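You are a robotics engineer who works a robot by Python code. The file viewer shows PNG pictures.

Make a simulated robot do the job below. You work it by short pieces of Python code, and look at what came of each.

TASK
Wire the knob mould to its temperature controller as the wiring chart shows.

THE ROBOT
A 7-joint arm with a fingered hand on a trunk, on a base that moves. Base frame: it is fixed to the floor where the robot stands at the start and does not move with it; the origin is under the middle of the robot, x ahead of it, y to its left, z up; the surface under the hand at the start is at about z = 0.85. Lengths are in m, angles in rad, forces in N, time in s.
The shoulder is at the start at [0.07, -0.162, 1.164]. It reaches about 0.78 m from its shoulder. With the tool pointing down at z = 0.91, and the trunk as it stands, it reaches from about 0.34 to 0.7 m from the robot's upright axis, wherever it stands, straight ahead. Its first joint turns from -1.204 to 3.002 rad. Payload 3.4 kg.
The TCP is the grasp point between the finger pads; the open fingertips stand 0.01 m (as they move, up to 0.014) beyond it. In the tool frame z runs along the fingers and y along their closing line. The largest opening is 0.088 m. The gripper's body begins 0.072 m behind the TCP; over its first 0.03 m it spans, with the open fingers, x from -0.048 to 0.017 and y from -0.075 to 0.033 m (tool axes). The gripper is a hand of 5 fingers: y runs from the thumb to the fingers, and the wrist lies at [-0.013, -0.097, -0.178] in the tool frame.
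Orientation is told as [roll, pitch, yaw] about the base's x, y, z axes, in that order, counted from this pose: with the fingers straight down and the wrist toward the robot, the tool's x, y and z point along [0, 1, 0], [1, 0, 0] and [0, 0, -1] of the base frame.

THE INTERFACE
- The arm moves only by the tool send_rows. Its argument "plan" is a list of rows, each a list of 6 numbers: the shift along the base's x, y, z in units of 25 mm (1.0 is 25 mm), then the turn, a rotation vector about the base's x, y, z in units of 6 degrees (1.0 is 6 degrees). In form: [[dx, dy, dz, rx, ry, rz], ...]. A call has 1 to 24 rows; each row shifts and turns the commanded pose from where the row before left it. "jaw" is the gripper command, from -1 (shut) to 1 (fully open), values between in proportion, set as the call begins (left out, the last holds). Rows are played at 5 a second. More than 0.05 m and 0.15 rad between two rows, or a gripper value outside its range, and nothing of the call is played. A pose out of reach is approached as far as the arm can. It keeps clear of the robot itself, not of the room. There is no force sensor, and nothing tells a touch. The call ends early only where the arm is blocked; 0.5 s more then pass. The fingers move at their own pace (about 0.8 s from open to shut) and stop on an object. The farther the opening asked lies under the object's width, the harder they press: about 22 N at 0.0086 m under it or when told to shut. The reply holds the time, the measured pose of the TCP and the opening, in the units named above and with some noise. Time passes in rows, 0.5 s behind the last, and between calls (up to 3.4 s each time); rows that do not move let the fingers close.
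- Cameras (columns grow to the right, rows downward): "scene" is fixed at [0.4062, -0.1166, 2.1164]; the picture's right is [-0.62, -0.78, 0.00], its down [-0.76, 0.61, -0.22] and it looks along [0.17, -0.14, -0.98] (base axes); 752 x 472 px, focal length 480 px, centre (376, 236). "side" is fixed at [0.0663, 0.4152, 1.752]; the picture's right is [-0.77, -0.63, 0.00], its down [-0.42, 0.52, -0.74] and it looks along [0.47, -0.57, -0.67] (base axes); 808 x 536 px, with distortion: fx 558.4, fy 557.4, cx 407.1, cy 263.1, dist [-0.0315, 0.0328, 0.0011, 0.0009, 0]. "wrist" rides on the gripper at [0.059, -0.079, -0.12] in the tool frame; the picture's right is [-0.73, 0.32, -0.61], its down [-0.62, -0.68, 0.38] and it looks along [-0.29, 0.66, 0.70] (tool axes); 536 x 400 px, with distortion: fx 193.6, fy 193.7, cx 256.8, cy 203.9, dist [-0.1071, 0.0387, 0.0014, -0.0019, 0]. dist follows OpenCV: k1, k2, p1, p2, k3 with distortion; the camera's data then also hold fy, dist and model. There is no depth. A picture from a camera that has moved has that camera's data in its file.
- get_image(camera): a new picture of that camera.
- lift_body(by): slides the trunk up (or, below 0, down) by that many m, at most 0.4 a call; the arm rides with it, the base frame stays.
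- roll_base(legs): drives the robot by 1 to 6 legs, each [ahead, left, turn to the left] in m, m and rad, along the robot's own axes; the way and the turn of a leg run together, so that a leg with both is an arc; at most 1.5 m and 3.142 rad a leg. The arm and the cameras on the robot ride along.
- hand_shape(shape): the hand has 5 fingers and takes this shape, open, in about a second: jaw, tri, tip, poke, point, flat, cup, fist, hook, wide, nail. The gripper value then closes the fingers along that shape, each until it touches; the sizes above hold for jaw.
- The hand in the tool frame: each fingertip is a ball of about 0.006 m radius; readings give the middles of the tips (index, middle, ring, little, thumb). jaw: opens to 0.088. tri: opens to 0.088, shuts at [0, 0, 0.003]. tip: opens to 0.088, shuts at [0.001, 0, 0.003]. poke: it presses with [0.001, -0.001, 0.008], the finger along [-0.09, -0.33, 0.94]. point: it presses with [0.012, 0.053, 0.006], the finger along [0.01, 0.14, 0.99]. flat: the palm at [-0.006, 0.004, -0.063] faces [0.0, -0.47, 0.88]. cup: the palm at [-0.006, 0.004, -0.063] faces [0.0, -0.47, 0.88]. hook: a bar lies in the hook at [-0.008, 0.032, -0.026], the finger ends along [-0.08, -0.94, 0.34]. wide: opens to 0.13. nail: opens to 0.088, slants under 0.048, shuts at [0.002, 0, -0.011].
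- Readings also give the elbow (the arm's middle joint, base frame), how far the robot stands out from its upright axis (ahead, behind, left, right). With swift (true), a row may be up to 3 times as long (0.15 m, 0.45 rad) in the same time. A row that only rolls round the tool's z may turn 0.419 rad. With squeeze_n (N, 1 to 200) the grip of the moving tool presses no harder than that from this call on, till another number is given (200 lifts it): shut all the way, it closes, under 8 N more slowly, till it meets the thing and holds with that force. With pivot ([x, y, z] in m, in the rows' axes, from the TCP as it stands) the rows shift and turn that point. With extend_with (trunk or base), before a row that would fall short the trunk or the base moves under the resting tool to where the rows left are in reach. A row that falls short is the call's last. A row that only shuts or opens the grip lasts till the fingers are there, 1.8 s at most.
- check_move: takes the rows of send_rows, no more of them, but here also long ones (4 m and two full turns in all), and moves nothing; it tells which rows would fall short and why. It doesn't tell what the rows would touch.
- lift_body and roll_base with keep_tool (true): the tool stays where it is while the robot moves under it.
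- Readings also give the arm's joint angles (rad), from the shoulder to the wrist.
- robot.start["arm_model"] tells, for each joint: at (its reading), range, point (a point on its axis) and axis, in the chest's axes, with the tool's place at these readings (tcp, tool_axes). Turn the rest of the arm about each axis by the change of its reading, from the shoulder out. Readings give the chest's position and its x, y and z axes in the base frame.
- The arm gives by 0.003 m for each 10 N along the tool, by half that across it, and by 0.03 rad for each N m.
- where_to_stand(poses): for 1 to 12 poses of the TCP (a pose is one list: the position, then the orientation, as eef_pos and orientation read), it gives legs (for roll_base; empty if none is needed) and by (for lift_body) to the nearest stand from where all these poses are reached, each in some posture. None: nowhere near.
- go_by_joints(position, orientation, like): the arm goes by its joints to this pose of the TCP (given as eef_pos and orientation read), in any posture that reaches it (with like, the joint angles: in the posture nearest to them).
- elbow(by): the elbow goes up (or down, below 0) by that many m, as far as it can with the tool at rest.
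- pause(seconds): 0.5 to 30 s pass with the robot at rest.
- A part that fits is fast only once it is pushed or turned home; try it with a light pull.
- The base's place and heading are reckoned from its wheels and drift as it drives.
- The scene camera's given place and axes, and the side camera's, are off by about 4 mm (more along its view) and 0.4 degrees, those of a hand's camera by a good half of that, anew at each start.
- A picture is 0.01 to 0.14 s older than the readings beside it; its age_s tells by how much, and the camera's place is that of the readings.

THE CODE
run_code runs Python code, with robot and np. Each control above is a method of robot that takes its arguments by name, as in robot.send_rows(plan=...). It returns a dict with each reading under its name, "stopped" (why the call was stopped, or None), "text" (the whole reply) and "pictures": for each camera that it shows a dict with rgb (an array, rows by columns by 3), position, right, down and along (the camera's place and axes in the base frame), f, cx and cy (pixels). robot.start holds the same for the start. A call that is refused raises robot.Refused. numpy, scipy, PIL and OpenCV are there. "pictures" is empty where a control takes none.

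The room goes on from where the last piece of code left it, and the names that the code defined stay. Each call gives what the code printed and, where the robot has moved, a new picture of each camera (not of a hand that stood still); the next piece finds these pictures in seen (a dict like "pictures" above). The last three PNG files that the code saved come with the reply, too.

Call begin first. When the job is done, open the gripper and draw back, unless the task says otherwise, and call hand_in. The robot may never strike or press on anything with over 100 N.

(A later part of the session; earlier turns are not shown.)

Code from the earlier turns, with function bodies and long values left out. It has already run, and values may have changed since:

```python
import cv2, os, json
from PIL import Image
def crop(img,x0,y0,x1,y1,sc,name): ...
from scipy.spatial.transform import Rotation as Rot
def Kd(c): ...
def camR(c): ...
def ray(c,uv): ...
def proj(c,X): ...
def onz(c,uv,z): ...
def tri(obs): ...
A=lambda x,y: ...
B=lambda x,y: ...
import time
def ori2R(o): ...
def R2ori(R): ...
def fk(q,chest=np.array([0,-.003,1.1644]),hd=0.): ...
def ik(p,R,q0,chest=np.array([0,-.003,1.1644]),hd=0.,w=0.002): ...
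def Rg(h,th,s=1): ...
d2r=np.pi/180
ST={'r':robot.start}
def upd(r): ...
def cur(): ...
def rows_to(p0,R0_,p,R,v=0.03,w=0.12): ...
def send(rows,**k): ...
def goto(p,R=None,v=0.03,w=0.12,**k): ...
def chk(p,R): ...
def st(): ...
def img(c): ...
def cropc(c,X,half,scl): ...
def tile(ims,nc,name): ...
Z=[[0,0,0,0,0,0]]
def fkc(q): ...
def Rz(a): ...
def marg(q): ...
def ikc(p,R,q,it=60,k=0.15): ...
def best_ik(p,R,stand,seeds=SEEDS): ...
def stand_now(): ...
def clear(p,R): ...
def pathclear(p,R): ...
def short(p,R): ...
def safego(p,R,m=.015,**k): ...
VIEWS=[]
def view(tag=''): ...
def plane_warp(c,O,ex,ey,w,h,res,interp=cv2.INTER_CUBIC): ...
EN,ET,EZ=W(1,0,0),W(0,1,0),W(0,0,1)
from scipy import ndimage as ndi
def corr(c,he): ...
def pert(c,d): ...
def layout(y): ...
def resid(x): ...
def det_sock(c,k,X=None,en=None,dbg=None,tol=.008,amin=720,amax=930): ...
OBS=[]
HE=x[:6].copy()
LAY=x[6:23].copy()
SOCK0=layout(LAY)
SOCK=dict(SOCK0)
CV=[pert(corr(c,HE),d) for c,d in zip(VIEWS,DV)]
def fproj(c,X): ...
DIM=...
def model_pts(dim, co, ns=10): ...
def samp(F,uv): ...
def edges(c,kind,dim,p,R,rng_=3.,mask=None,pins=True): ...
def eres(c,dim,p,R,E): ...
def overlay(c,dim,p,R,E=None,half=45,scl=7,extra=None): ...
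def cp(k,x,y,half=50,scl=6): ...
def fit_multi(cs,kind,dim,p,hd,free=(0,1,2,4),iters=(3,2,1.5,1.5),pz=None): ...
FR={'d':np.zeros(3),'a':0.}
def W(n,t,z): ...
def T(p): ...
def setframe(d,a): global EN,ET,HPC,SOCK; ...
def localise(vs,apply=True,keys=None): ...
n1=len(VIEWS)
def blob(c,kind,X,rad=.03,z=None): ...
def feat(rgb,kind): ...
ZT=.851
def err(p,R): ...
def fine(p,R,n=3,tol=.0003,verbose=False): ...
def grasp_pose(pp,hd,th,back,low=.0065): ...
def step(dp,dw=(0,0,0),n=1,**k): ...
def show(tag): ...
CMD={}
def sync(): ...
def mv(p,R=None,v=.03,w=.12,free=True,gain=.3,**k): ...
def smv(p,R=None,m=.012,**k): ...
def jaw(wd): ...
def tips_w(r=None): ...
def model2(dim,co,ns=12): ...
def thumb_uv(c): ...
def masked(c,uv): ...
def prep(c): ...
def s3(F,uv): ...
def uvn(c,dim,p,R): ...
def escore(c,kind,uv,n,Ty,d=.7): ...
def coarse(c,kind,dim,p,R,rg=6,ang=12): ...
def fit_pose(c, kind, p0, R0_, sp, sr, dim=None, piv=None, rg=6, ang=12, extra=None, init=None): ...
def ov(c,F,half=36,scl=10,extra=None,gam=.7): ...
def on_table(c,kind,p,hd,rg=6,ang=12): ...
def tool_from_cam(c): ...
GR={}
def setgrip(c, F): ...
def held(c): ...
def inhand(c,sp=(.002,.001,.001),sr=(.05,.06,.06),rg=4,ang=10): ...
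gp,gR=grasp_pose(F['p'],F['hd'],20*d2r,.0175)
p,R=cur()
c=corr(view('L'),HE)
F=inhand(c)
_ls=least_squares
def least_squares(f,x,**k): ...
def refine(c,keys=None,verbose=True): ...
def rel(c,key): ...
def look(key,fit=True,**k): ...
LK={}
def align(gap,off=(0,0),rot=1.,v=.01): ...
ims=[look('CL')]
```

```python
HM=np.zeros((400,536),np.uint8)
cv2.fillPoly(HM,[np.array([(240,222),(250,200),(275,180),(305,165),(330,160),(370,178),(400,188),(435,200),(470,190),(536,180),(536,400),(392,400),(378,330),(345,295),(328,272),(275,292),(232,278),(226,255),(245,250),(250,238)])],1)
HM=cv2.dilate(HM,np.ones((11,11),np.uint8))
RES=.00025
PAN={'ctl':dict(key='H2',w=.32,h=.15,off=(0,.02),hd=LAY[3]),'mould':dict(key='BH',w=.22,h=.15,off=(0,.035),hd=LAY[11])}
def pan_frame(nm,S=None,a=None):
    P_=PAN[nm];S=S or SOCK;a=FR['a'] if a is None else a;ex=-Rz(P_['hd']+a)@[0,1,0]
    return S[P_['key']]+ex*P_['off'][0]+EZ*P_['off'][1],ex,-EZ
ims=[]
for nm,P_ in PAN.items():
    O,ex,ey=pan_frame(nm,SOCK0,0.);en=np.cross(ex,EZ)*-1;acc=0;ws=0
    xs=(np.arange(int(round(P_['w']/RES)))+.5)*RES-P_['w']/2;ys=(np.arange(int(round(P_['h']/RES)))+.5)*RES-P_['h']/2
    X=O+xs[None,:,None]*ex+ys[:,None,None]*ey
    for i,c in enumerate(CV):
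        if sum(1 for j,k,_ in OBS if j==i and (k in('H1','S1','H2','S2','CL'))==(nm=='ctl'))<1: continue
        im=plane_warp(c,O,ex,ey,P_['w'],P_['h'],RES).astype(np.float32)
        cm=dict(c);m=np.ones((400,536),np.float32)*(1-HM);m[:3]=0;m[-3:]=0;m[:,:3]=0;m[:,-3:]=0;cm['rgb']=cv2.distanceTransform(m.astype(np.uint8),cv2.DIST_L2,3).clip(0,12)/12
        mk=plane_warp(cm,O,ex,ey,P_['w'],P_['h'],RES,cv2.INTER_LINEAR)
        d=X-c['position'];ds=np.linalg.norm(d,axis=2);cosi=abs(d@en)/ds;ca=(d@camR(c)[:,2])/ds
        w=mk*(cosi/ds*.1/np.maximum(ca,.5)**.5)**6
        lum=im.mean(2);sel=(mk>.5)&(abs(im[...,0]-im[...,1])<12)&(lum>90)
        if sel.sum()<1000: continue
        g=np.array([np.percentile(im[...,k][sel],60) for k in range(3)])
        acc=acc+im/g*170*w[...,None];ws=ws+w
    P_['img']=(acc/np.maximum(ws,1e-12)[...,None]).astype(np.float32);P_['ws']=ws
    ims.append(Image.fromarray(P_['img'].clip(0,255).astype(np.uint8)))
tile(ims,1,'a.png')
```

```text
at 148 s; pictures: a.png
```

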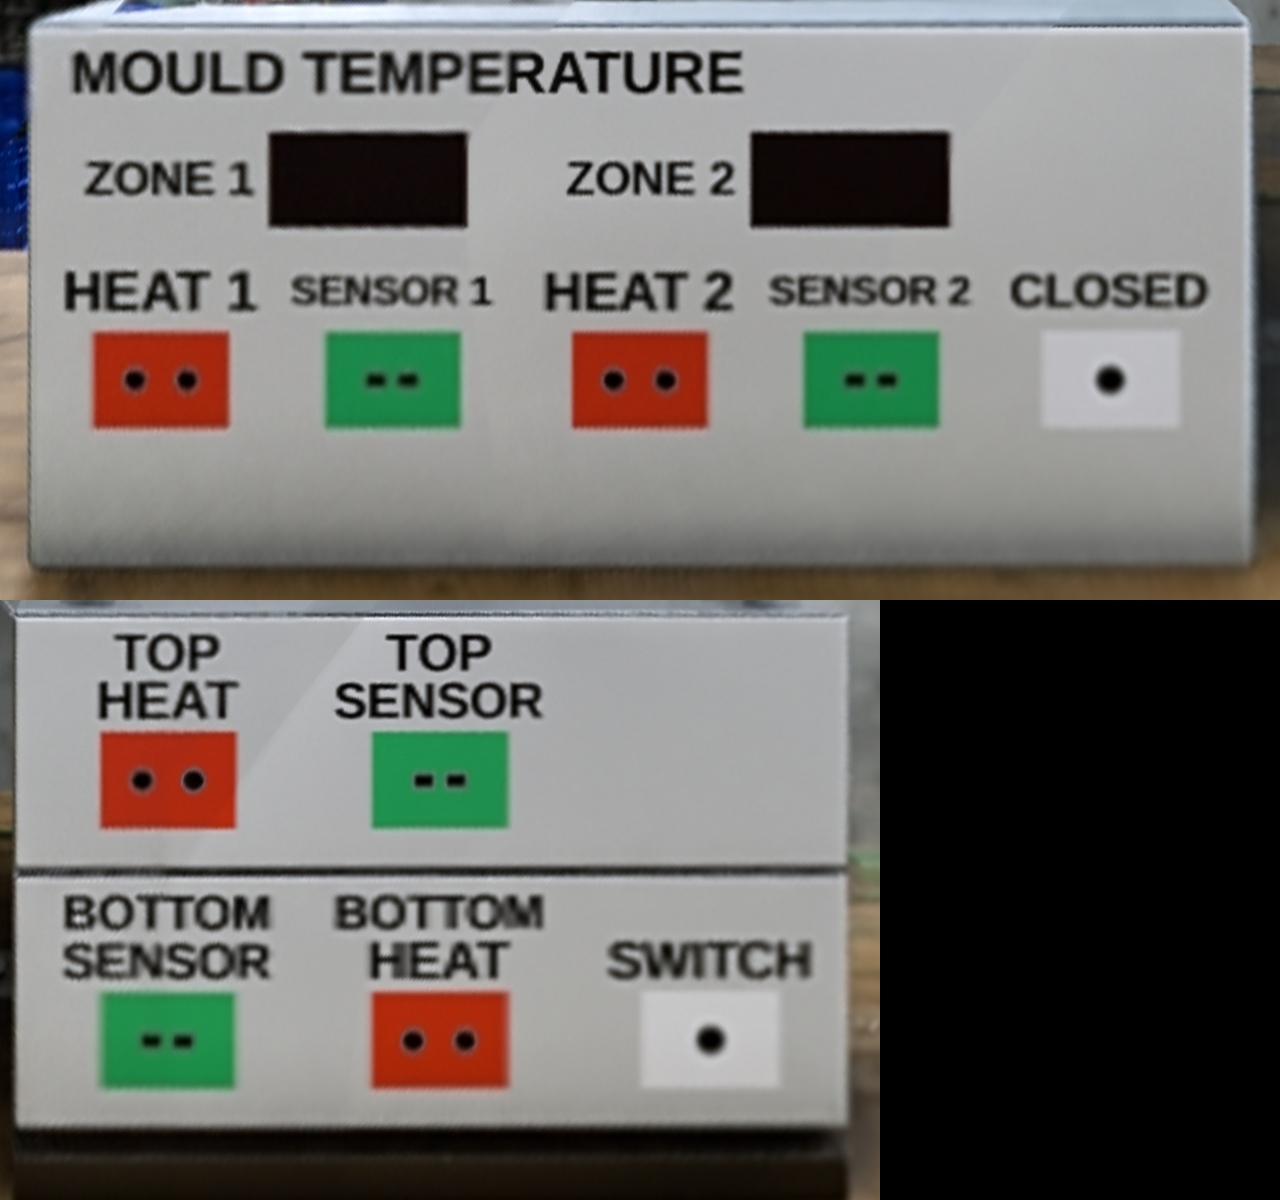

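```python
PAN['ctl']['roi']=(40,35,1240,490);PAN['mould']['roi']=(25,26,840,515)
Kw,dw=Kd(VIEWS[0]);SS=3
gu,gv=np.meshgrid((np.arange(536*SS)+.5)/SS-.5,(np.arange(400*SS)+.5)/SS-.5)
RAYS=cv2.undistortPointsIter(np.stack([gu,gv],-1).reshape(-1,1,2),Kw,dw,None,None,(3,40,1e-7)).reshape(400*SS,536*SS,2).astype(np.float32)
RAYS=np.concatenate([RAYS,np.ones_like(RAYS[...,:1])],-1)
DONE={}
def panel_of(k): return 'ctl' if k in('H1','S1','H2','S2','CL') else 'mould'
def render(c,nm):
    P_=PAN[nm];O,ex,ey=pan_frame(nm);en=np.cross(ey,ex)*-1;Rc=camR(c);o=c['position']-O
    A=(Rc.T@np.array([ex,ey,en]).T).astype(np.float32);D=RAYS@A
    t=np.float32(-(o@en))/D[...,2];x=(np.float32(o@ex+P_['w']/2)+t*D[...,0])/RES-.5;y=(np.float32(o@ey+P_['h']/2)+t*D[...,1])/RES-.5
    x0,y0,x1,y1=P_['roi'];ok=(t>0)&(x>x0)&(x<x1)&(y>y0)&(y<y1)&(t<.3)
    im=cv2.remap(P_['img'],x.astype(np.float32),y.astype(np.float32),cv2.INTER_LINEAR,borderMode=cv2.BORDER_REPLICATE)
    im=cv2.resize(im,(536,400),interpolation=cv2.INTER_AREA);ok=cv2.resize(ok.astype(np.float32),(536,400),interpolation=cv2.INTER_AREA)>.999
    return im,ok,t[1::3,1::3]
def boxmask(c,p,R,lo,hi,m):
    C=np.array([[a,b,d] for a in(lo[0],hi[0]) for b in(lo[1],hi[1]) for d in(lo[2],hi[2])])@R.T+p
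    Xc=(C-c['position'])@camR(c)
    if (Xc[:,2]<.02).any() or (abs(Xc[:,:2]/Xc[:,2:])>2.2).any(): return
    cv2.fillConvexPoly(m,cv2.convexHull(np.round(fproj(c,C)).astype(np.int32)),1)
def nbg(g,ok,s=7):
    w=ok.astype(np.float32);mu=cv2.GaussianBlur(g*w,(0,0),s)/np.maximum(cv2.GaussianBlur(w,(0,0),s),1e-3);return mu
def refine2(c,nm,verbose=True,sig=(.001,.0015),dbg=None):
    occ=HM.copy()
    for k,kind in DONE.items(): boxmask(c,SOCK[k],Rz(HPC),[-.05,-DIM[kind][1]/2-.002,-DIM[kind][2]/2-.002],[0,DIM[kind][1]/2+.002,DIM[kind][2]/2+.002],occ)
    if GR.get('kind'):
        dm=DIM[GR['kind']];boxmask(c,*held(c),[-dm[0],-dm[1]/2-.002,-dm[2]/2-.002],[dm[4]+.002,dm[1]/2+.002,dm[2]/2+.002],occ)
    I=c['rgb'].astype(np.float32);I=(I[...,2]+I[...,1]*.5+I[...,0]*.5)/2;sg=np.r_[[sig[0]]*3,[sig[1]]*3];x=np.zeros(6)
    for bl in(2.2,2.2,1.4,1.4,.8,.8,.8):
        cc=pert(c,x*sg);M,ok,t=render(cc,nm);M=(M[...,2]+M[...,1]*.5+M[...,0]*.5)/2;ok&=occ==0;ok[:2]=0;ok[-2:]=0;ok[:,:2]=0;ok[:,-2:]=0
        if ok.sum()<300:
            if verbose: print('panel not seen')
            return None
        a=nbg(I,ok,bl)/np.maximum(nbg(I,ok),1);b=nbg(M,ok,bl)/np.maximum(nbg(M,ok),1)
        ok2=cv2.erode(ok.astype(np.uint8),np.ones((3,3),np.uint8))>0
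        gy,gx=np.gradient((a+b)/2);gm=np.hypot(*np.gradient(b));sel=ok2&(cv2.dilate(gm,np.ones((3,3)))>.012)
        if sel.sum()<100:
            if verbose: print('panel not seen')
            return None
        X=cc['position']+(RAYS[1::3,1::3][sel]*t[sel][:,None])@camR(cc).T;u0=fproj(cc,X)
        J=np.stack([((fproj(pert(c,(x+.1*np.eye(6)[k])*sg),X)-u0)/.1*np.c_[gx[sel],gy[sel]]).sum(1) for k in range(6)],1)
        bb=b[sel]-1;aa=a[sel]-1;gain=np.sqrt((aa@aa)/(bb@bb)).clip(.6,1.4);e=aa-gain*bb;s=1.48*np.median(abs(e))+.005;w=1/(1+(e/(2*s))**2)/s**2/(25*bl)
        Hs=J.T@(J*w[:,None])+np.eye(6);x=x+np.linalg.solve(Hs,-J.T@(w*e)-x)
    C=np.linalg.inv(Hs);cc=pert(c,x*sg);Q=Rz(HPC)
    lev=tool_from_cam(c)[0]-c['position'] if 'r' in c else np.zeros(3)
    G=Q.T@np.c_[np.eye(3),np.cross(np.eye(3),lev).T]*sg
    cc['dtcp']=G@x
    if verbose: print('panel: tcp corr',np.round(G@x*1000,1),'sd',np.round(np.sqrt(np.diag(G@C@G.T))*1000,2),'rot',np.round(Q.T@(x*sg)[3:]*1000,1),'n',sel.sum(),'s',round(s,3),'corr',round(np.corrcoef(aa,bb)[0,1],2))
    if dbg is not None: dbg.append(Image.fromarray((np.stack([a,b,b],-1)*ok[...,None]*150).clip(0,255).astype(np.uint8)))
    return cc
dbg=[];t0=time.time()
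for v in VIEWS[-3:]:
    c=refine2(corr(v,HE),'ctl',dbg=dbg);rel(c,'CL')
print(time.time()-t0)
for v in VIEWS[n1:n1+5]: refine2(corr(v,HE),'ctl',dbg=dbg)
tile(dbg,3,'a.png')
```

```text
panel: tcp corr [-0.1  1.1 -0.6] sd [0.05 0.04 0.06] rot [ 1.5  3.4 -0.7] n 16309 s 0.038 corr 0.99
tip n,t,z mm [-54.5   1.6  -1.9] roll,pitch,yaw [-1.7  1.2  0. ]
panel: tcp corr [ 0.4  0.5 -1.1] sd [0.02 0.02 0.05] rot [ 1.1  5.7 -0.2] n 15127 s 0.025 corr 1.0
tip n,t,z mm [-24.9  -0.1  -0.5] roll,pitch,yaw [-0.2  0.9 -1. ]
code35:12: RuntimeWarning: divide by zero encountered in divide
  t=np.float32(-(o@en))/D[...,2];x=(np.float32(o@ex+P_['w']/2)+t*D[...,0])/RES-.5;y=(np.float32(o@ey+P_['h']/2)+t*D[...,1])/RES-.5
panel: tcp corr [ 1.9  0.9 -0.8] sd [0.02 0.02 0.06] rot [-0.4  2.8 -0.6] n 10824 s 0.022 corr 1.0
tip n,t,z mm [-12.7  -0.1  -0.7] roll,pitch,yaw [-0.2  0.9 -1. ]
4.000642538070679
panel: tcp corr [ 0.2 -0.3 -0.3] sd [0.71 0.28 0.57] rot [-0.1  0.1  0.1] n 202 s 0.03 corr 0.95
panel: tcp corr [1.4 0.4 0.2] sd [0.09 0.07 0.07] rot [-0.1  0.   1. ] n 8328 s 0.018 corr 1.0
panel: tcp corr [ 0.2 -0.6 -0.2] sd [0.04 0.02 0.04] rot [ 0.5  0.2 -0.2] n 25877 s 0.019 corr 1.0
panel: tcp corr [-1.  -0.1  0.9] sd [0.02 0.01 0.02] rot [ 2.   3.9 -0.2] n 20575 s 0.024 corr 1.0
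panel: tcp corr [-0.   0.   0.3] sd [0.01 0.01 0.02] rot [ 2.4  3.8 -1. ] n 24734 s 0.037 corr 0.99
at 148 s; pictures: a.png
```

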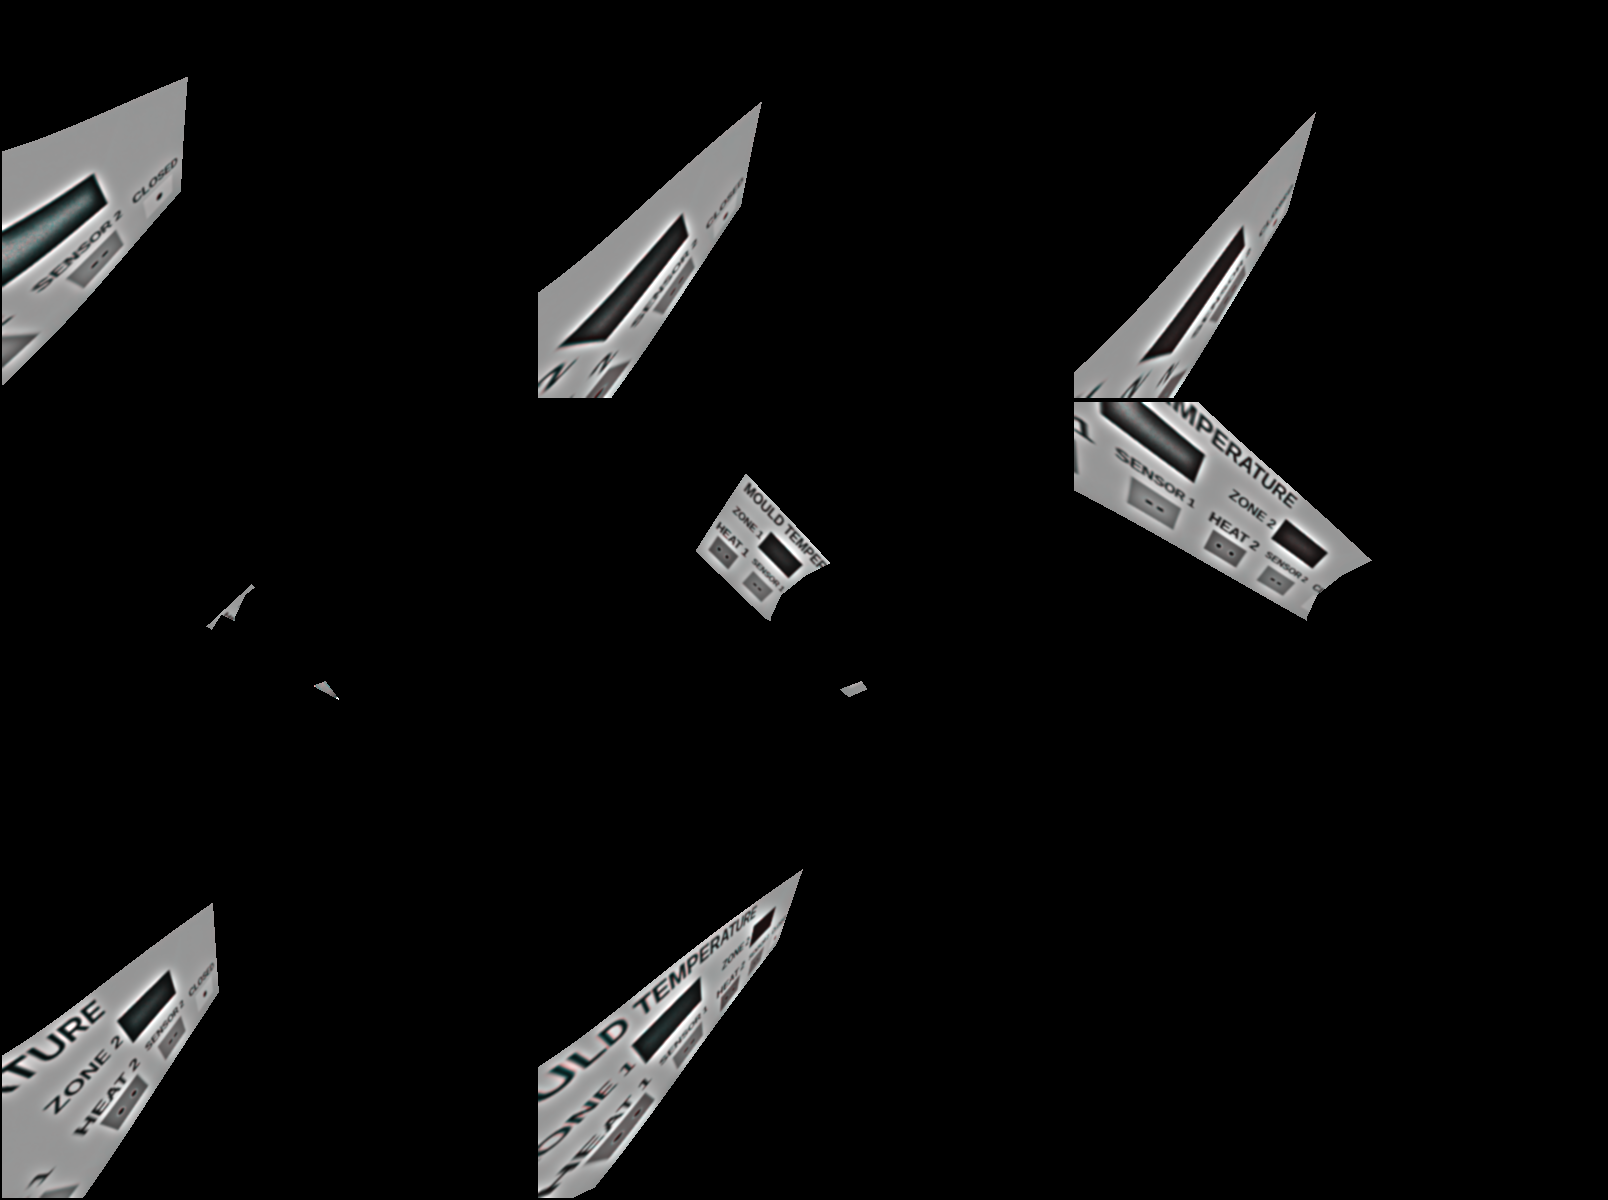

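```python
import warnings;warnings.filterwarnings('ignore')
def look(key,fit=True,**k):
    c=corr(view(key),HE);c2=refine2(c,panel_of(key))
    if c2 is None:
        c2=pert(c,np.r_[LK.get('dt',np.zeros(3)),0,0,0])
    c=c2
    F=inhand(c,**k) if fit else dict(p=held(c)[0],R=held(c)[1],dim=DIM[GR['kind']])
    d,a,tip=rel(c,key);LK.update(c=c,d=d,a=a,tip=tip,F=F)
    print('   lag n,t,z',np.round(Rz(HPC).T@(CMD['p']-cur()[0])*1000,1))
    return ov(c,F,scl=8,half=36,extra=[SOCK[key]])
def push(dn,dt=0,dz=0,v=.002,**k): return mv(CMD['p']+Rz(HPC)@[dn,dt,dz],v=v,free=False,**k)
ims=[look('CL')];align(.002,rot=.5,v=.004);ims.append(look('CL'));push(.005,-.5*LK['d'][1],-.5*LK['d'][2]);ims.append(look('CL'));st()
tile(ims,3,'a.png')
```

```text
panel: tcp corr [ 1.8  0.9 -0.7] sd [0.02 0.02 0.05] rot [-0.3  3.  -0.4] n 10836 s 0.021 corr 1.0
inhand d(mm) [ 0.  -0.6 -0.1] rpy [-2.3  0.6  1.2] sd [0.1 0.4 0.7] [2.  1.5 1.1] n 53 rms 0.32 w 0.0077 [[0.007, 0.0102, 0.0038], [-0.0075, 0.0106, 0.0028], [-0.0005, -0.0127, 0.0029]]
tip n,t,z mm [-12.7  -0.2  -0.7] roll,pitch,yaw [-0.3  0.7 -0.7]
   lag n,t,z [-1.1  0.4  0. ]
panel: tcp corr [-1.7 -0.3 -0.7] sd [0.02 0.03 0.09] rot [ 0.4  4.  -0.3] n 6610 s 0.022 corr 1.0
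inhand d(mm) [-0.  -0.7 -0.2] rpy [-2.8  1.   1.1] sd [0.1 0.4 0.7] [1.9 1.5 1.1] n 57 rms 0.32 w 0.0077 [[0.007, 0.0102, 0.0038], [-0.0075, 0.0106, 0.0028], [-0.0005, -0.0127, 0.0029]]
tip n,t,z mm [-1.6 -0.5 -0.3] roll,pitch,yaw [-0.5  0.5 -0.3]
   lag n,t,z [-0.1  0.9  0.2]
panel: tcp corr [-0.7  0.5 -0.3] sd [0.03 0.04 0.13] rot [ 0.3  2.9 -0.8] n 5157 s 0.026 corr 1.0
inhand d(mm) [-0.8 -0.9 -0.1] rpy [-3.5  6.3 -0.9] sd [0.1 0.5 0.8] [1.8 1.5 1.1] n 53 rms 0.29 w 0.0077 [[0.007, 0.0111, 0.004], [-0.0065, 0.0107, 0.0037], [-0.0002, -0.0105, 0.0025]]
tip n,t,z mm [ 1.6 -1.5 -2.7] roll,pitch,yaw [-1.1  5.8 -2.2]
   lag n,t,z [0.9 0.5 1.1]
p [0.6974, -0.213, 0.9077] o [0.364, 0.037, -1.736] w 0.0077 q [0.384, 1.395, -0.991, 1.199, 0.799, -1.033, 2.506] elb [0.4222, -0.1162, 1.2258] chest [0.124, 0.2502, 1.2913]
at 152 s; pictures: scene, wrist, side, a.png
```

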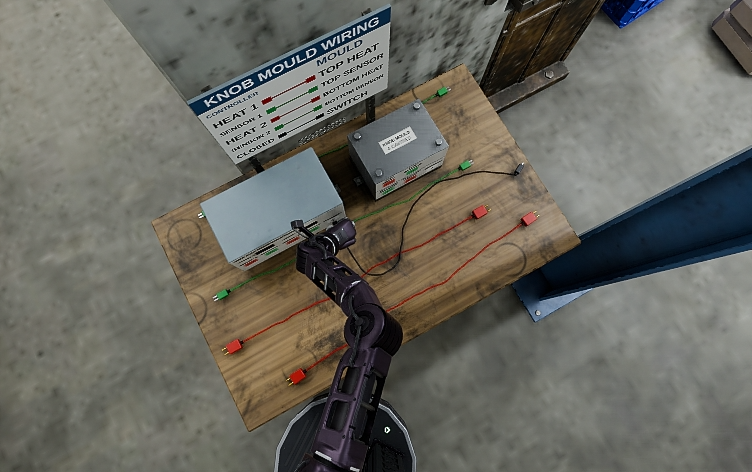

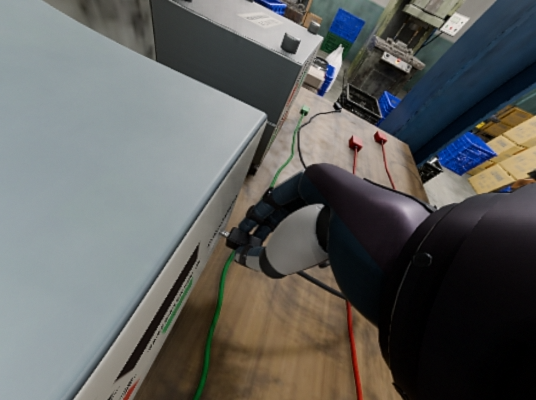

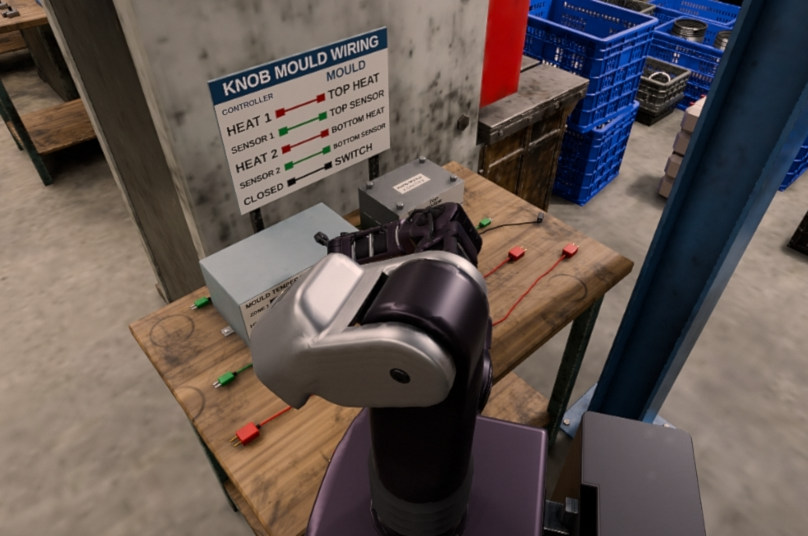

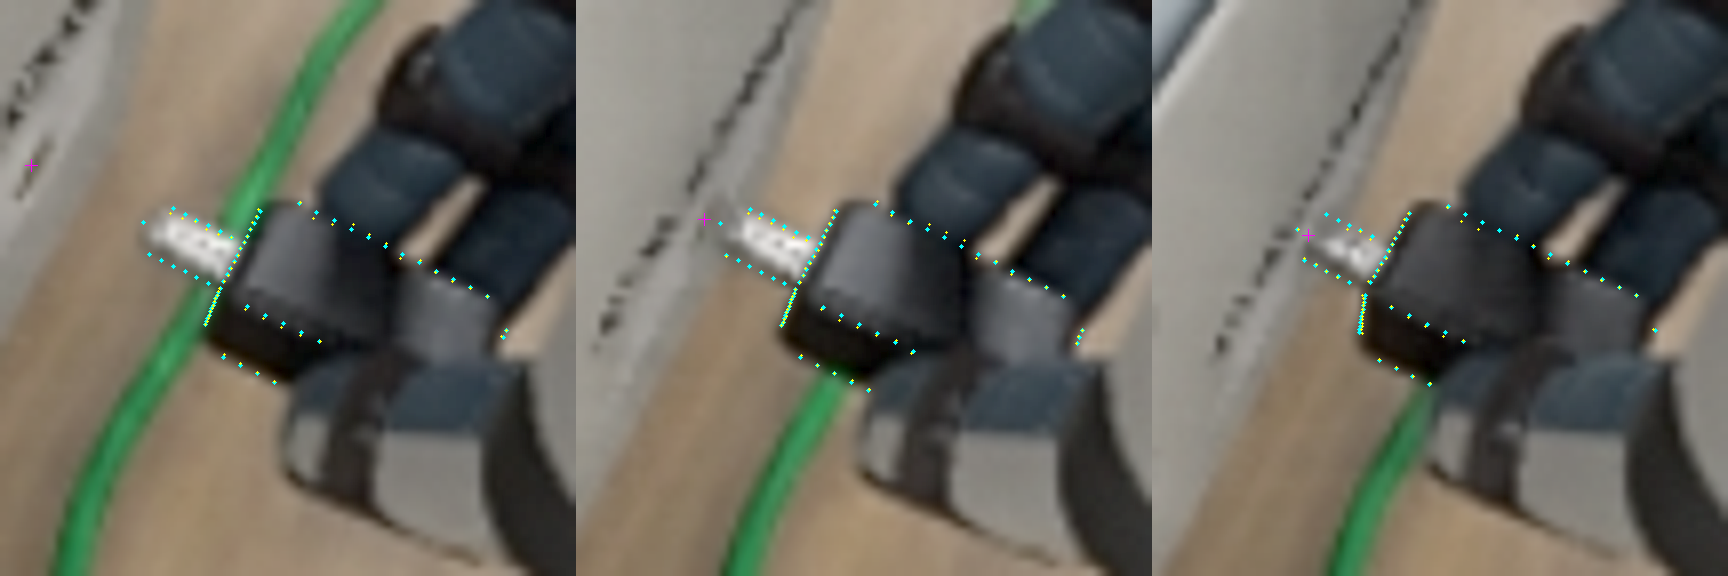

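```python
ims=[]
push(0,-.0009,-.002);ims.append(look('CL',sr=(.05,.1,.08)))
push(.002);ims.append(look('CL',sr=(.05,.1,.08)))
tile(ims,3,'a.png')
```

```text
panel: tcp corr [-0.5  1.1 -1.8] sd [0.03 0.04 0.14] rot [ 1.2  4.4 -0.4] n 5170 s 0.026 corr 1.0
inhand d(mm) [-0.9 -1.  -0.2] rpy [-2.7  4.3  0.3] sd [0.1 0.4 0.7] [1.9 1.7 1.2] n 58 rms 0.3 w 0.0077 [[0.0069, 0.0101, 0.0039], [-0.0065, 0.0107, 0.0037], [-0.0009, -0.0112, 0.0026]]
tip n,t,z mm [ 2.3 -1.8 -3.2] roll,pitch,yaw [-0.5  3.8 -1. ]
   lag n,t,z [ 0.4 -0.4 -0.4]
panel: tcp corr [ 0.4 -0.3 -1.3] sd [0.03 0.05 0.15] rot [ 0.8  4.8 -0.8] n 4768 s 0.026 corr 1.0
inhand d(mm) [-1.2 -0.9 -0.1] rpy [-2.8  3.2  2.3] sd [0.1 0.5 0.8] [2.  1.6 1.2] n 57 rms 0.26 w 0.0076 [[0.0069, 0.0101, 0.0039], [-0.0065, 0.0107, 0.0037], [-0.0009, -0.0112, 0.0026]]
tip n,t,z mm [ 2.9 -1.4 -2.5] roll,pitch,yaw [-0.6  2.6  0.9]
   lag n,t,z [ 1.1  1.6 -0.4]
at 155 s; pictures: scene, wrist, side, a.png
```

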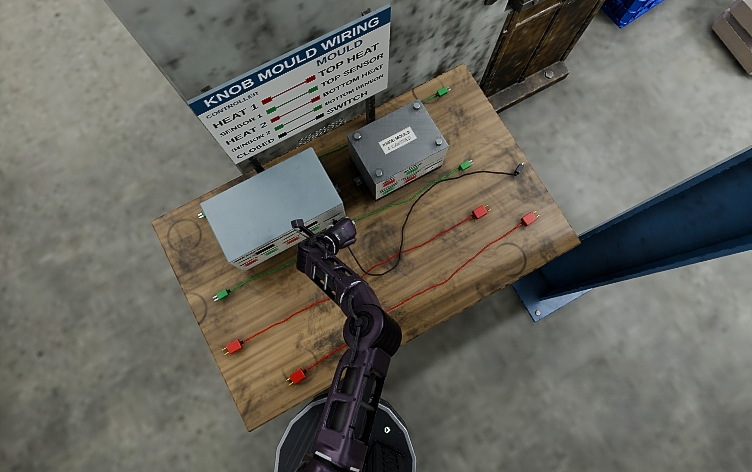

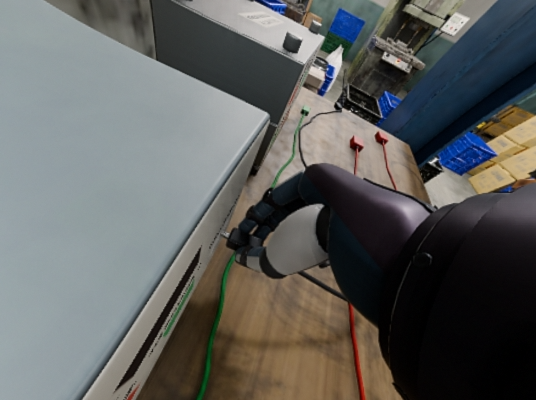

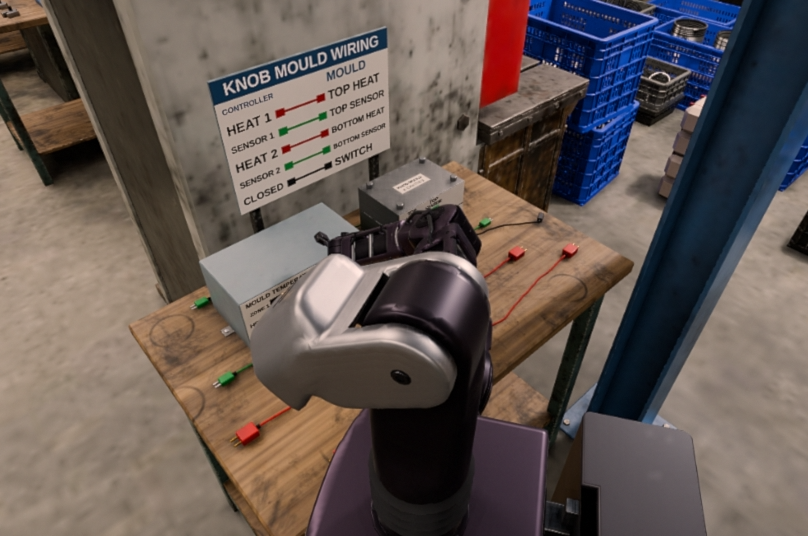

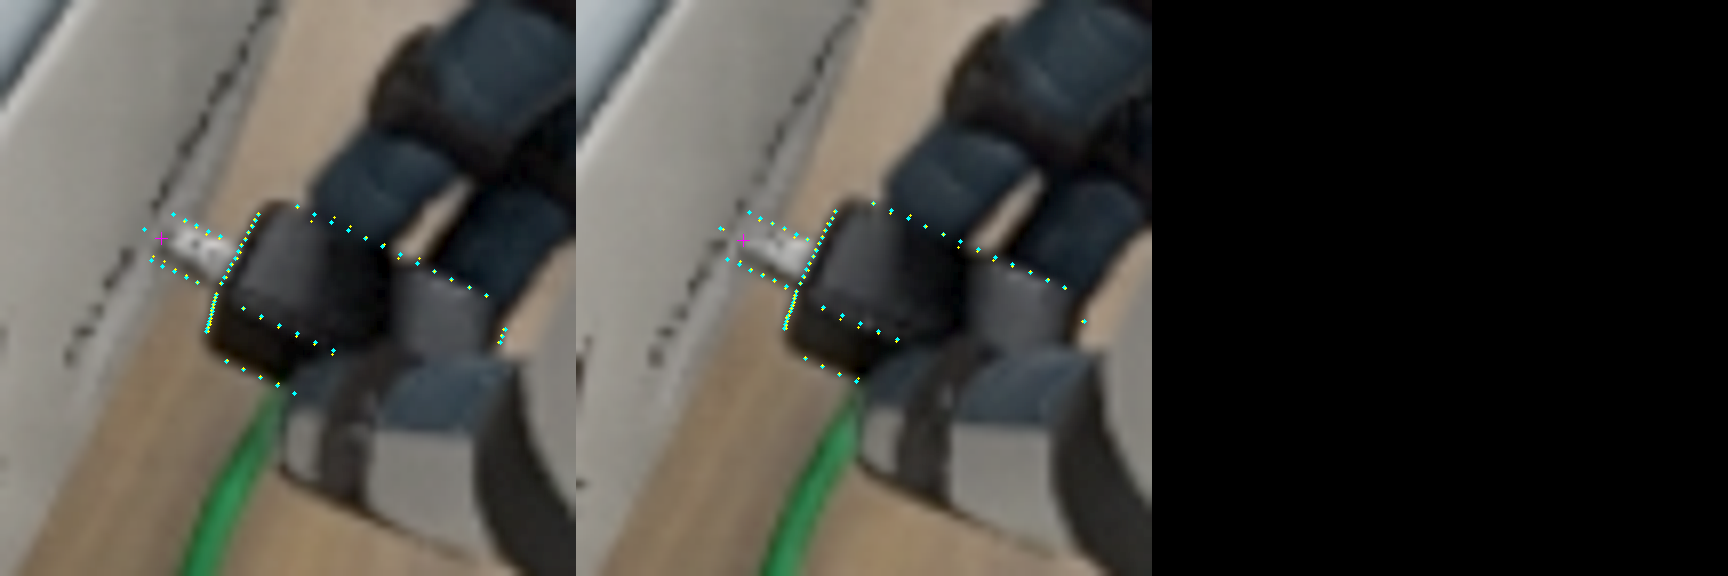

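```python
ims=[]
push(0.002,-.0005,-.0008,squeeze_n=11);ims.append(look('CL',sp=(.004,.001,.001),sr=(.05,.1,.08)))
push(.003);ims.append(look('CL',sp=(.004,.001,.001),sr=(.05,.1,.08)))
tile(ims,2,'a.png')
```

```text
panel: tcp corr [ 1.  -0.3 -1.4] sd [0.03 0.05 0.17] rot [ 0.5  4.5 -1.8] n 4428 s 0.029 corr 0.99
inhand d(mm) [-1.5 -0.6 -0. ] rpy [-2.6  1.6  2.6] sd [0.1 0.5 0.8] [2.2 1.6 1.2] n 53 rms 0.28 w 0.0069 [[0.0061, 0.0102, 0.0028], [-0.0079, 0.0101, 0.0028], [-0.0009, -0.0112, 0.0026]]
tip n,t,z mm [ 3.7 -1.5 -2.7] roll,pitch,yaw [-0.4  1.   1.2]
   lag n,t,z [1.1 1.7 0.9]
panel: tcp corr [ 0.8  0.4 -1.2] sd [0.04 0.07 0.23] rot [ 0.9  2.9 -1.5] n 3507 s 0.035 corr 0.99
inhand d(mm) [-2.  -0.8 -0.1] rpy [-2.6  3.2  3.4] sd [0.1 0.5 0.8] [2.1 1.6 1.2] n 55 rms 0.35 w 0.007 [[0.0061, 0.0102, 0.0028], [-0.0069, 0.0105, 0.0027], [-0.0013, -0.0107, 0.0039]]
tip n,t,z mm [ 4.7 -1.3 -3.2] roll,pitch,yaw [-0.3  2.7  2. ]
   lag n,t,z [ 3.1  1.3 -0.6]
at 157 s; pictures: scene, wrist, side, a.png
```

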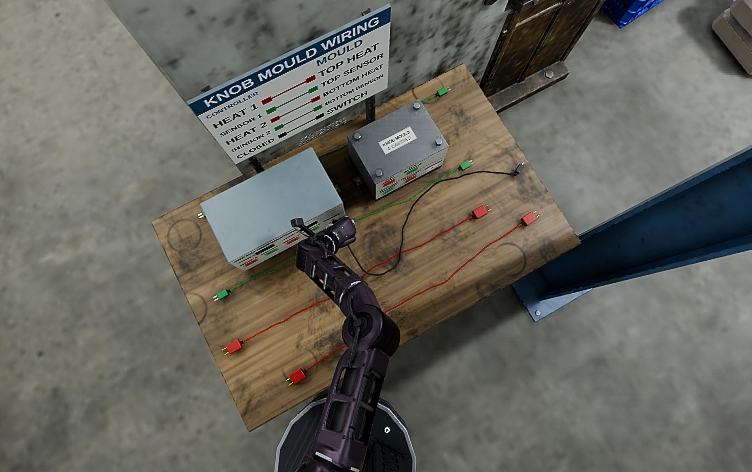

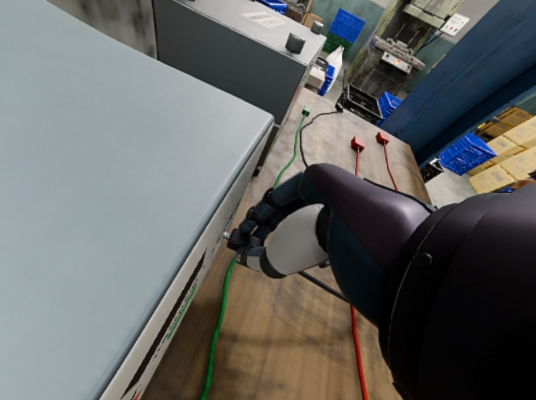

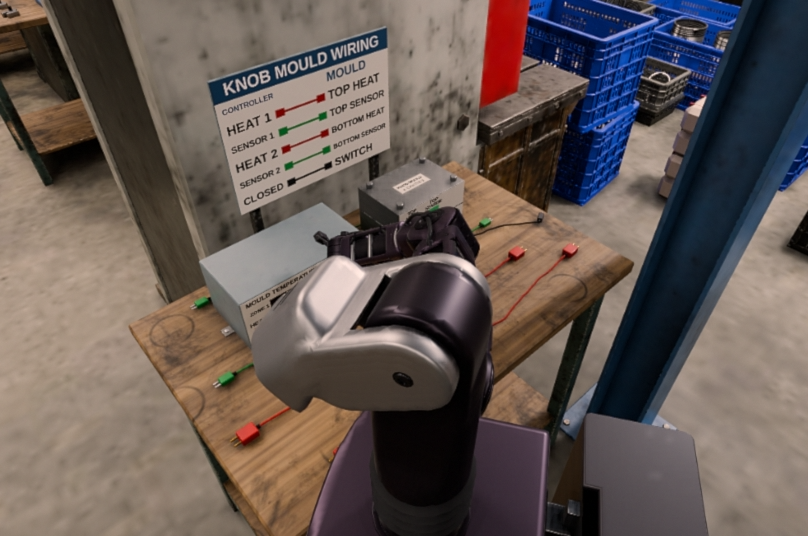

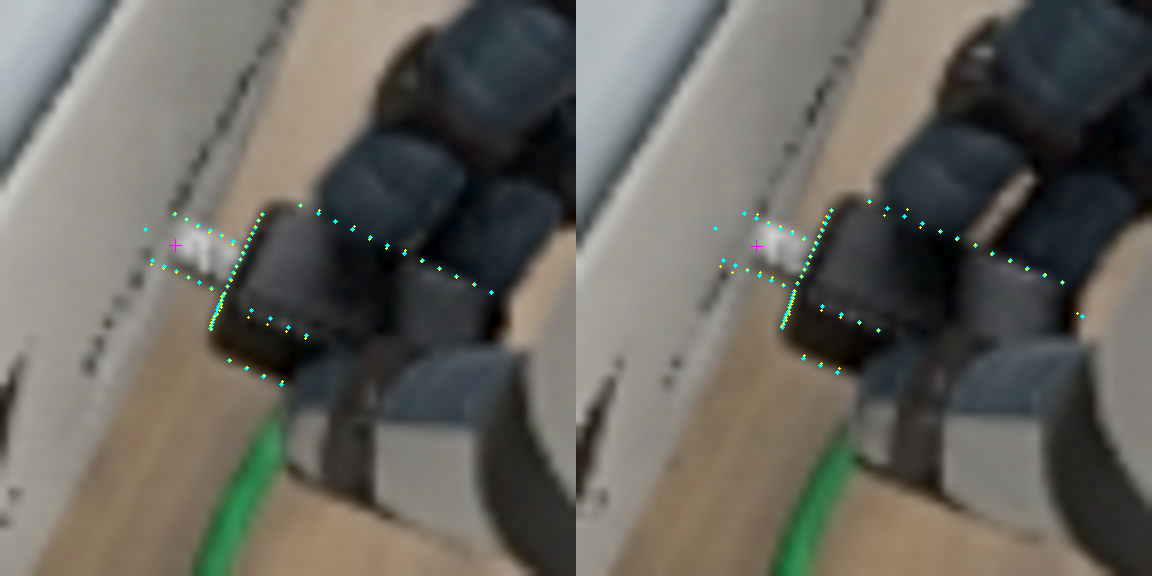

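```python
def rotlag(): return np.round(Rz(HPC).T@Rot.from_matrix(CMD['R']@cur()[1].T).as_rotvec()*1000,0)
print(rotlag());ims=[]
for i in range(2):
    push(.002,-.0003,0);ims.append(look('CL',sp=(.004,.001,.001),sr=(.05,.1,.08)));print(rotlag())
tile(ims,2,'a.png')
```

```text
[-2.  3.  6.]
panel: tcp corr [ 0.4  0.1 -0.1] sd [0.05 0.09 0.33] rot [0.1 2.4 1.5] n 2774 s 0.044 corr 0.99
inhand d(mm) [-2.6 -0.8  0.1] rpy [-2.2  3.1  4.3] sd [0.1 0.5 0.8] [2.4 1.7 1.3] n 49 rms 0.34 w 0.0064 [[0.0071, 0.0094, 0.0032], [-0.0076, 0.0113, 0.0034], [-0.0012, -0.0107, 0.0033]]
tip n,t,z mm [ 5.6 -1.3 -2.8] roll,pitch,yaw [0.1 2.5 2.9]
   lag n,t,z [ 3.9  1.7 -1.3]
[-2.  3.  6.]
panel: tcp corr [0.2 0.5 0. ] sd [0.15 0.37 0.9 ] rot [ 0.1 -0.   0. ] n 265 s 0.072 corr 0.83
inhand d(mm) [-4.2 -0.2  0.1] rpy [0.1 5.1 2.3] sd [0.2 0.6 0.9] [2.8 2.2 2.1] n 21 rms 0.32 w 0.0067 [[0.0068, 0.0077, 0.0025], [-0.0085, 0.0089, 0.0018], [0.0025, -0.01, 0.0034]]
tip n,t,z mm [10.  -2.  -2.6] roll,pitch,yaw [2.4 4.2 1.1]
   lag n,t,z [-0.5  0.8 -0.4]
[-3.  7.  3.]
at 160 s; pictures: scene, wrist, side, a.png
```

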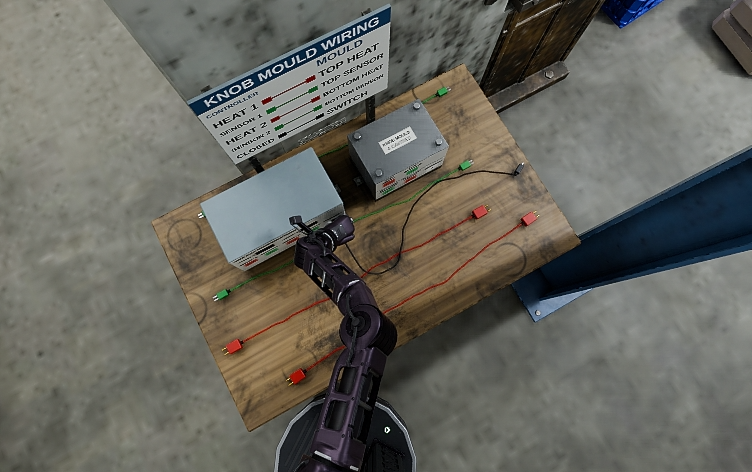

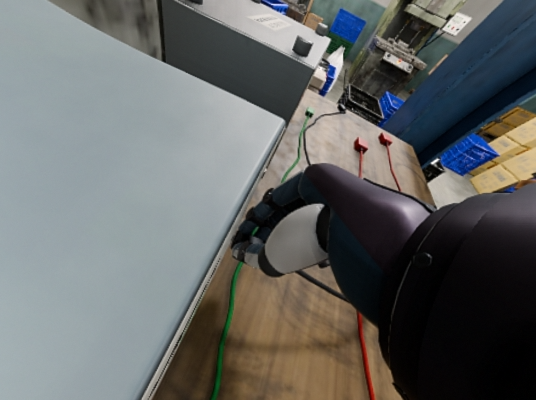

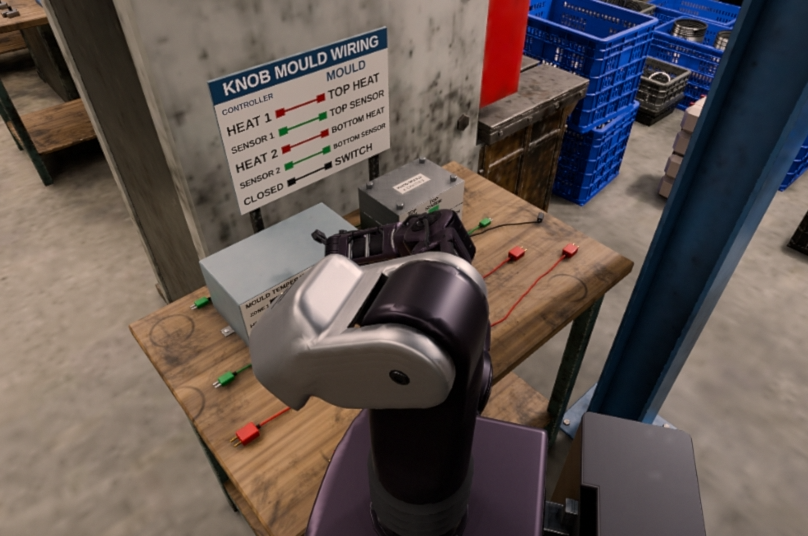

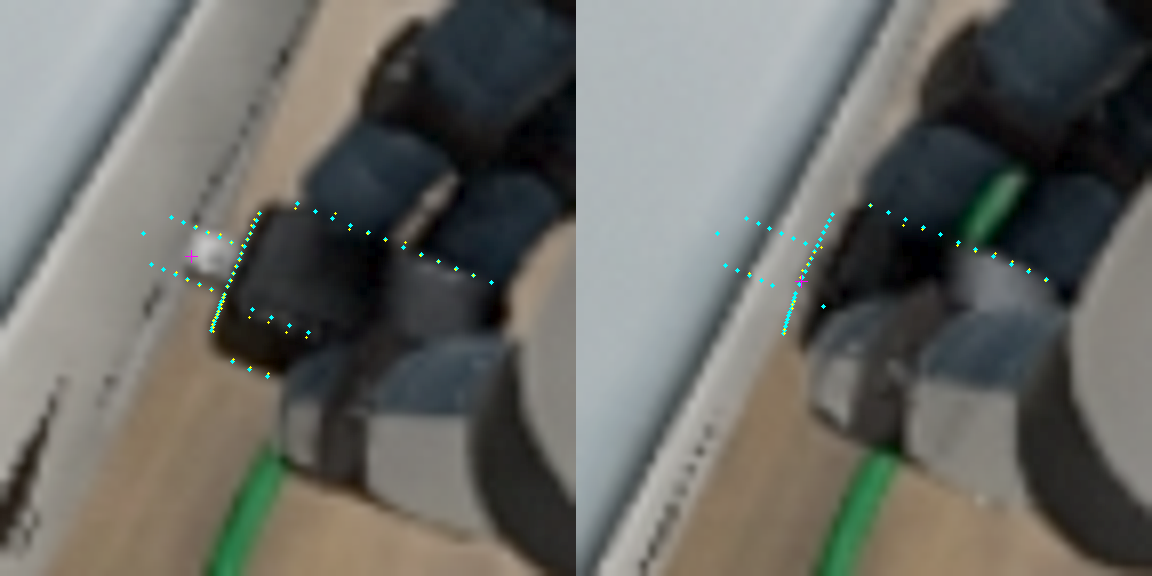

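```python
c=corr(view('CL'),HE);st();print(ST['r']['fingertips'])
def zoom(c,u,half=30,scl=14,gam=.6):
    x0=int(u[0]-half);y0=int(u[1]-half)
    im=np.array(Image.fromarray(c['rgb']).crop((x0,y0,x0+2*half,y0+2*half)).resize((2*half*scl,)*2,Image.BICUBIC));return Image.fromarray((255*(im/255.)**gam).astype(np.uint8))
sc1=img('scene')
tile([zoom(c,(245,238)),zoom(sc1,fproj(sc1,SOCK['CL']))],2,'a.png')
print(Rz(HPC).T@(c['position']-SOCK['CL']),(tips_w()-SOCK['CL'])@Rz(HPC))
```

```text
p [0.7096, -0.2169, 0.9069] o [0.367, 0.038, -1.734] w 0.0062 q [0.417, 1.349, -0.976, 1.112, 0.796, -1.025, 2.44] elb [0.4275, -0.1088, 1.214] chest [0.1239, 0.2497, 1.291]
[[0.0068, 0.0077, 0.0025], [-0.0074, 0.0082, 0.003], [-0.0211, -0.0039, -0.054], [-0.0311, -0.0052, -0.0592], [0.0008, -0.0099, 0.0029]]
[-0.002   0.0692  0.1429] [[-0.0064 -0.0104  0.0058]
 [-0.0194 -0.0106  0.0003]
 [-0.0526 -0.0003  0.049 ]
 [-0.0638  0.001   0.0503]
 [-0.0118  0.0073  0.004 ]]
at 160 s; pictures: scene, wrist, side, a.png
```

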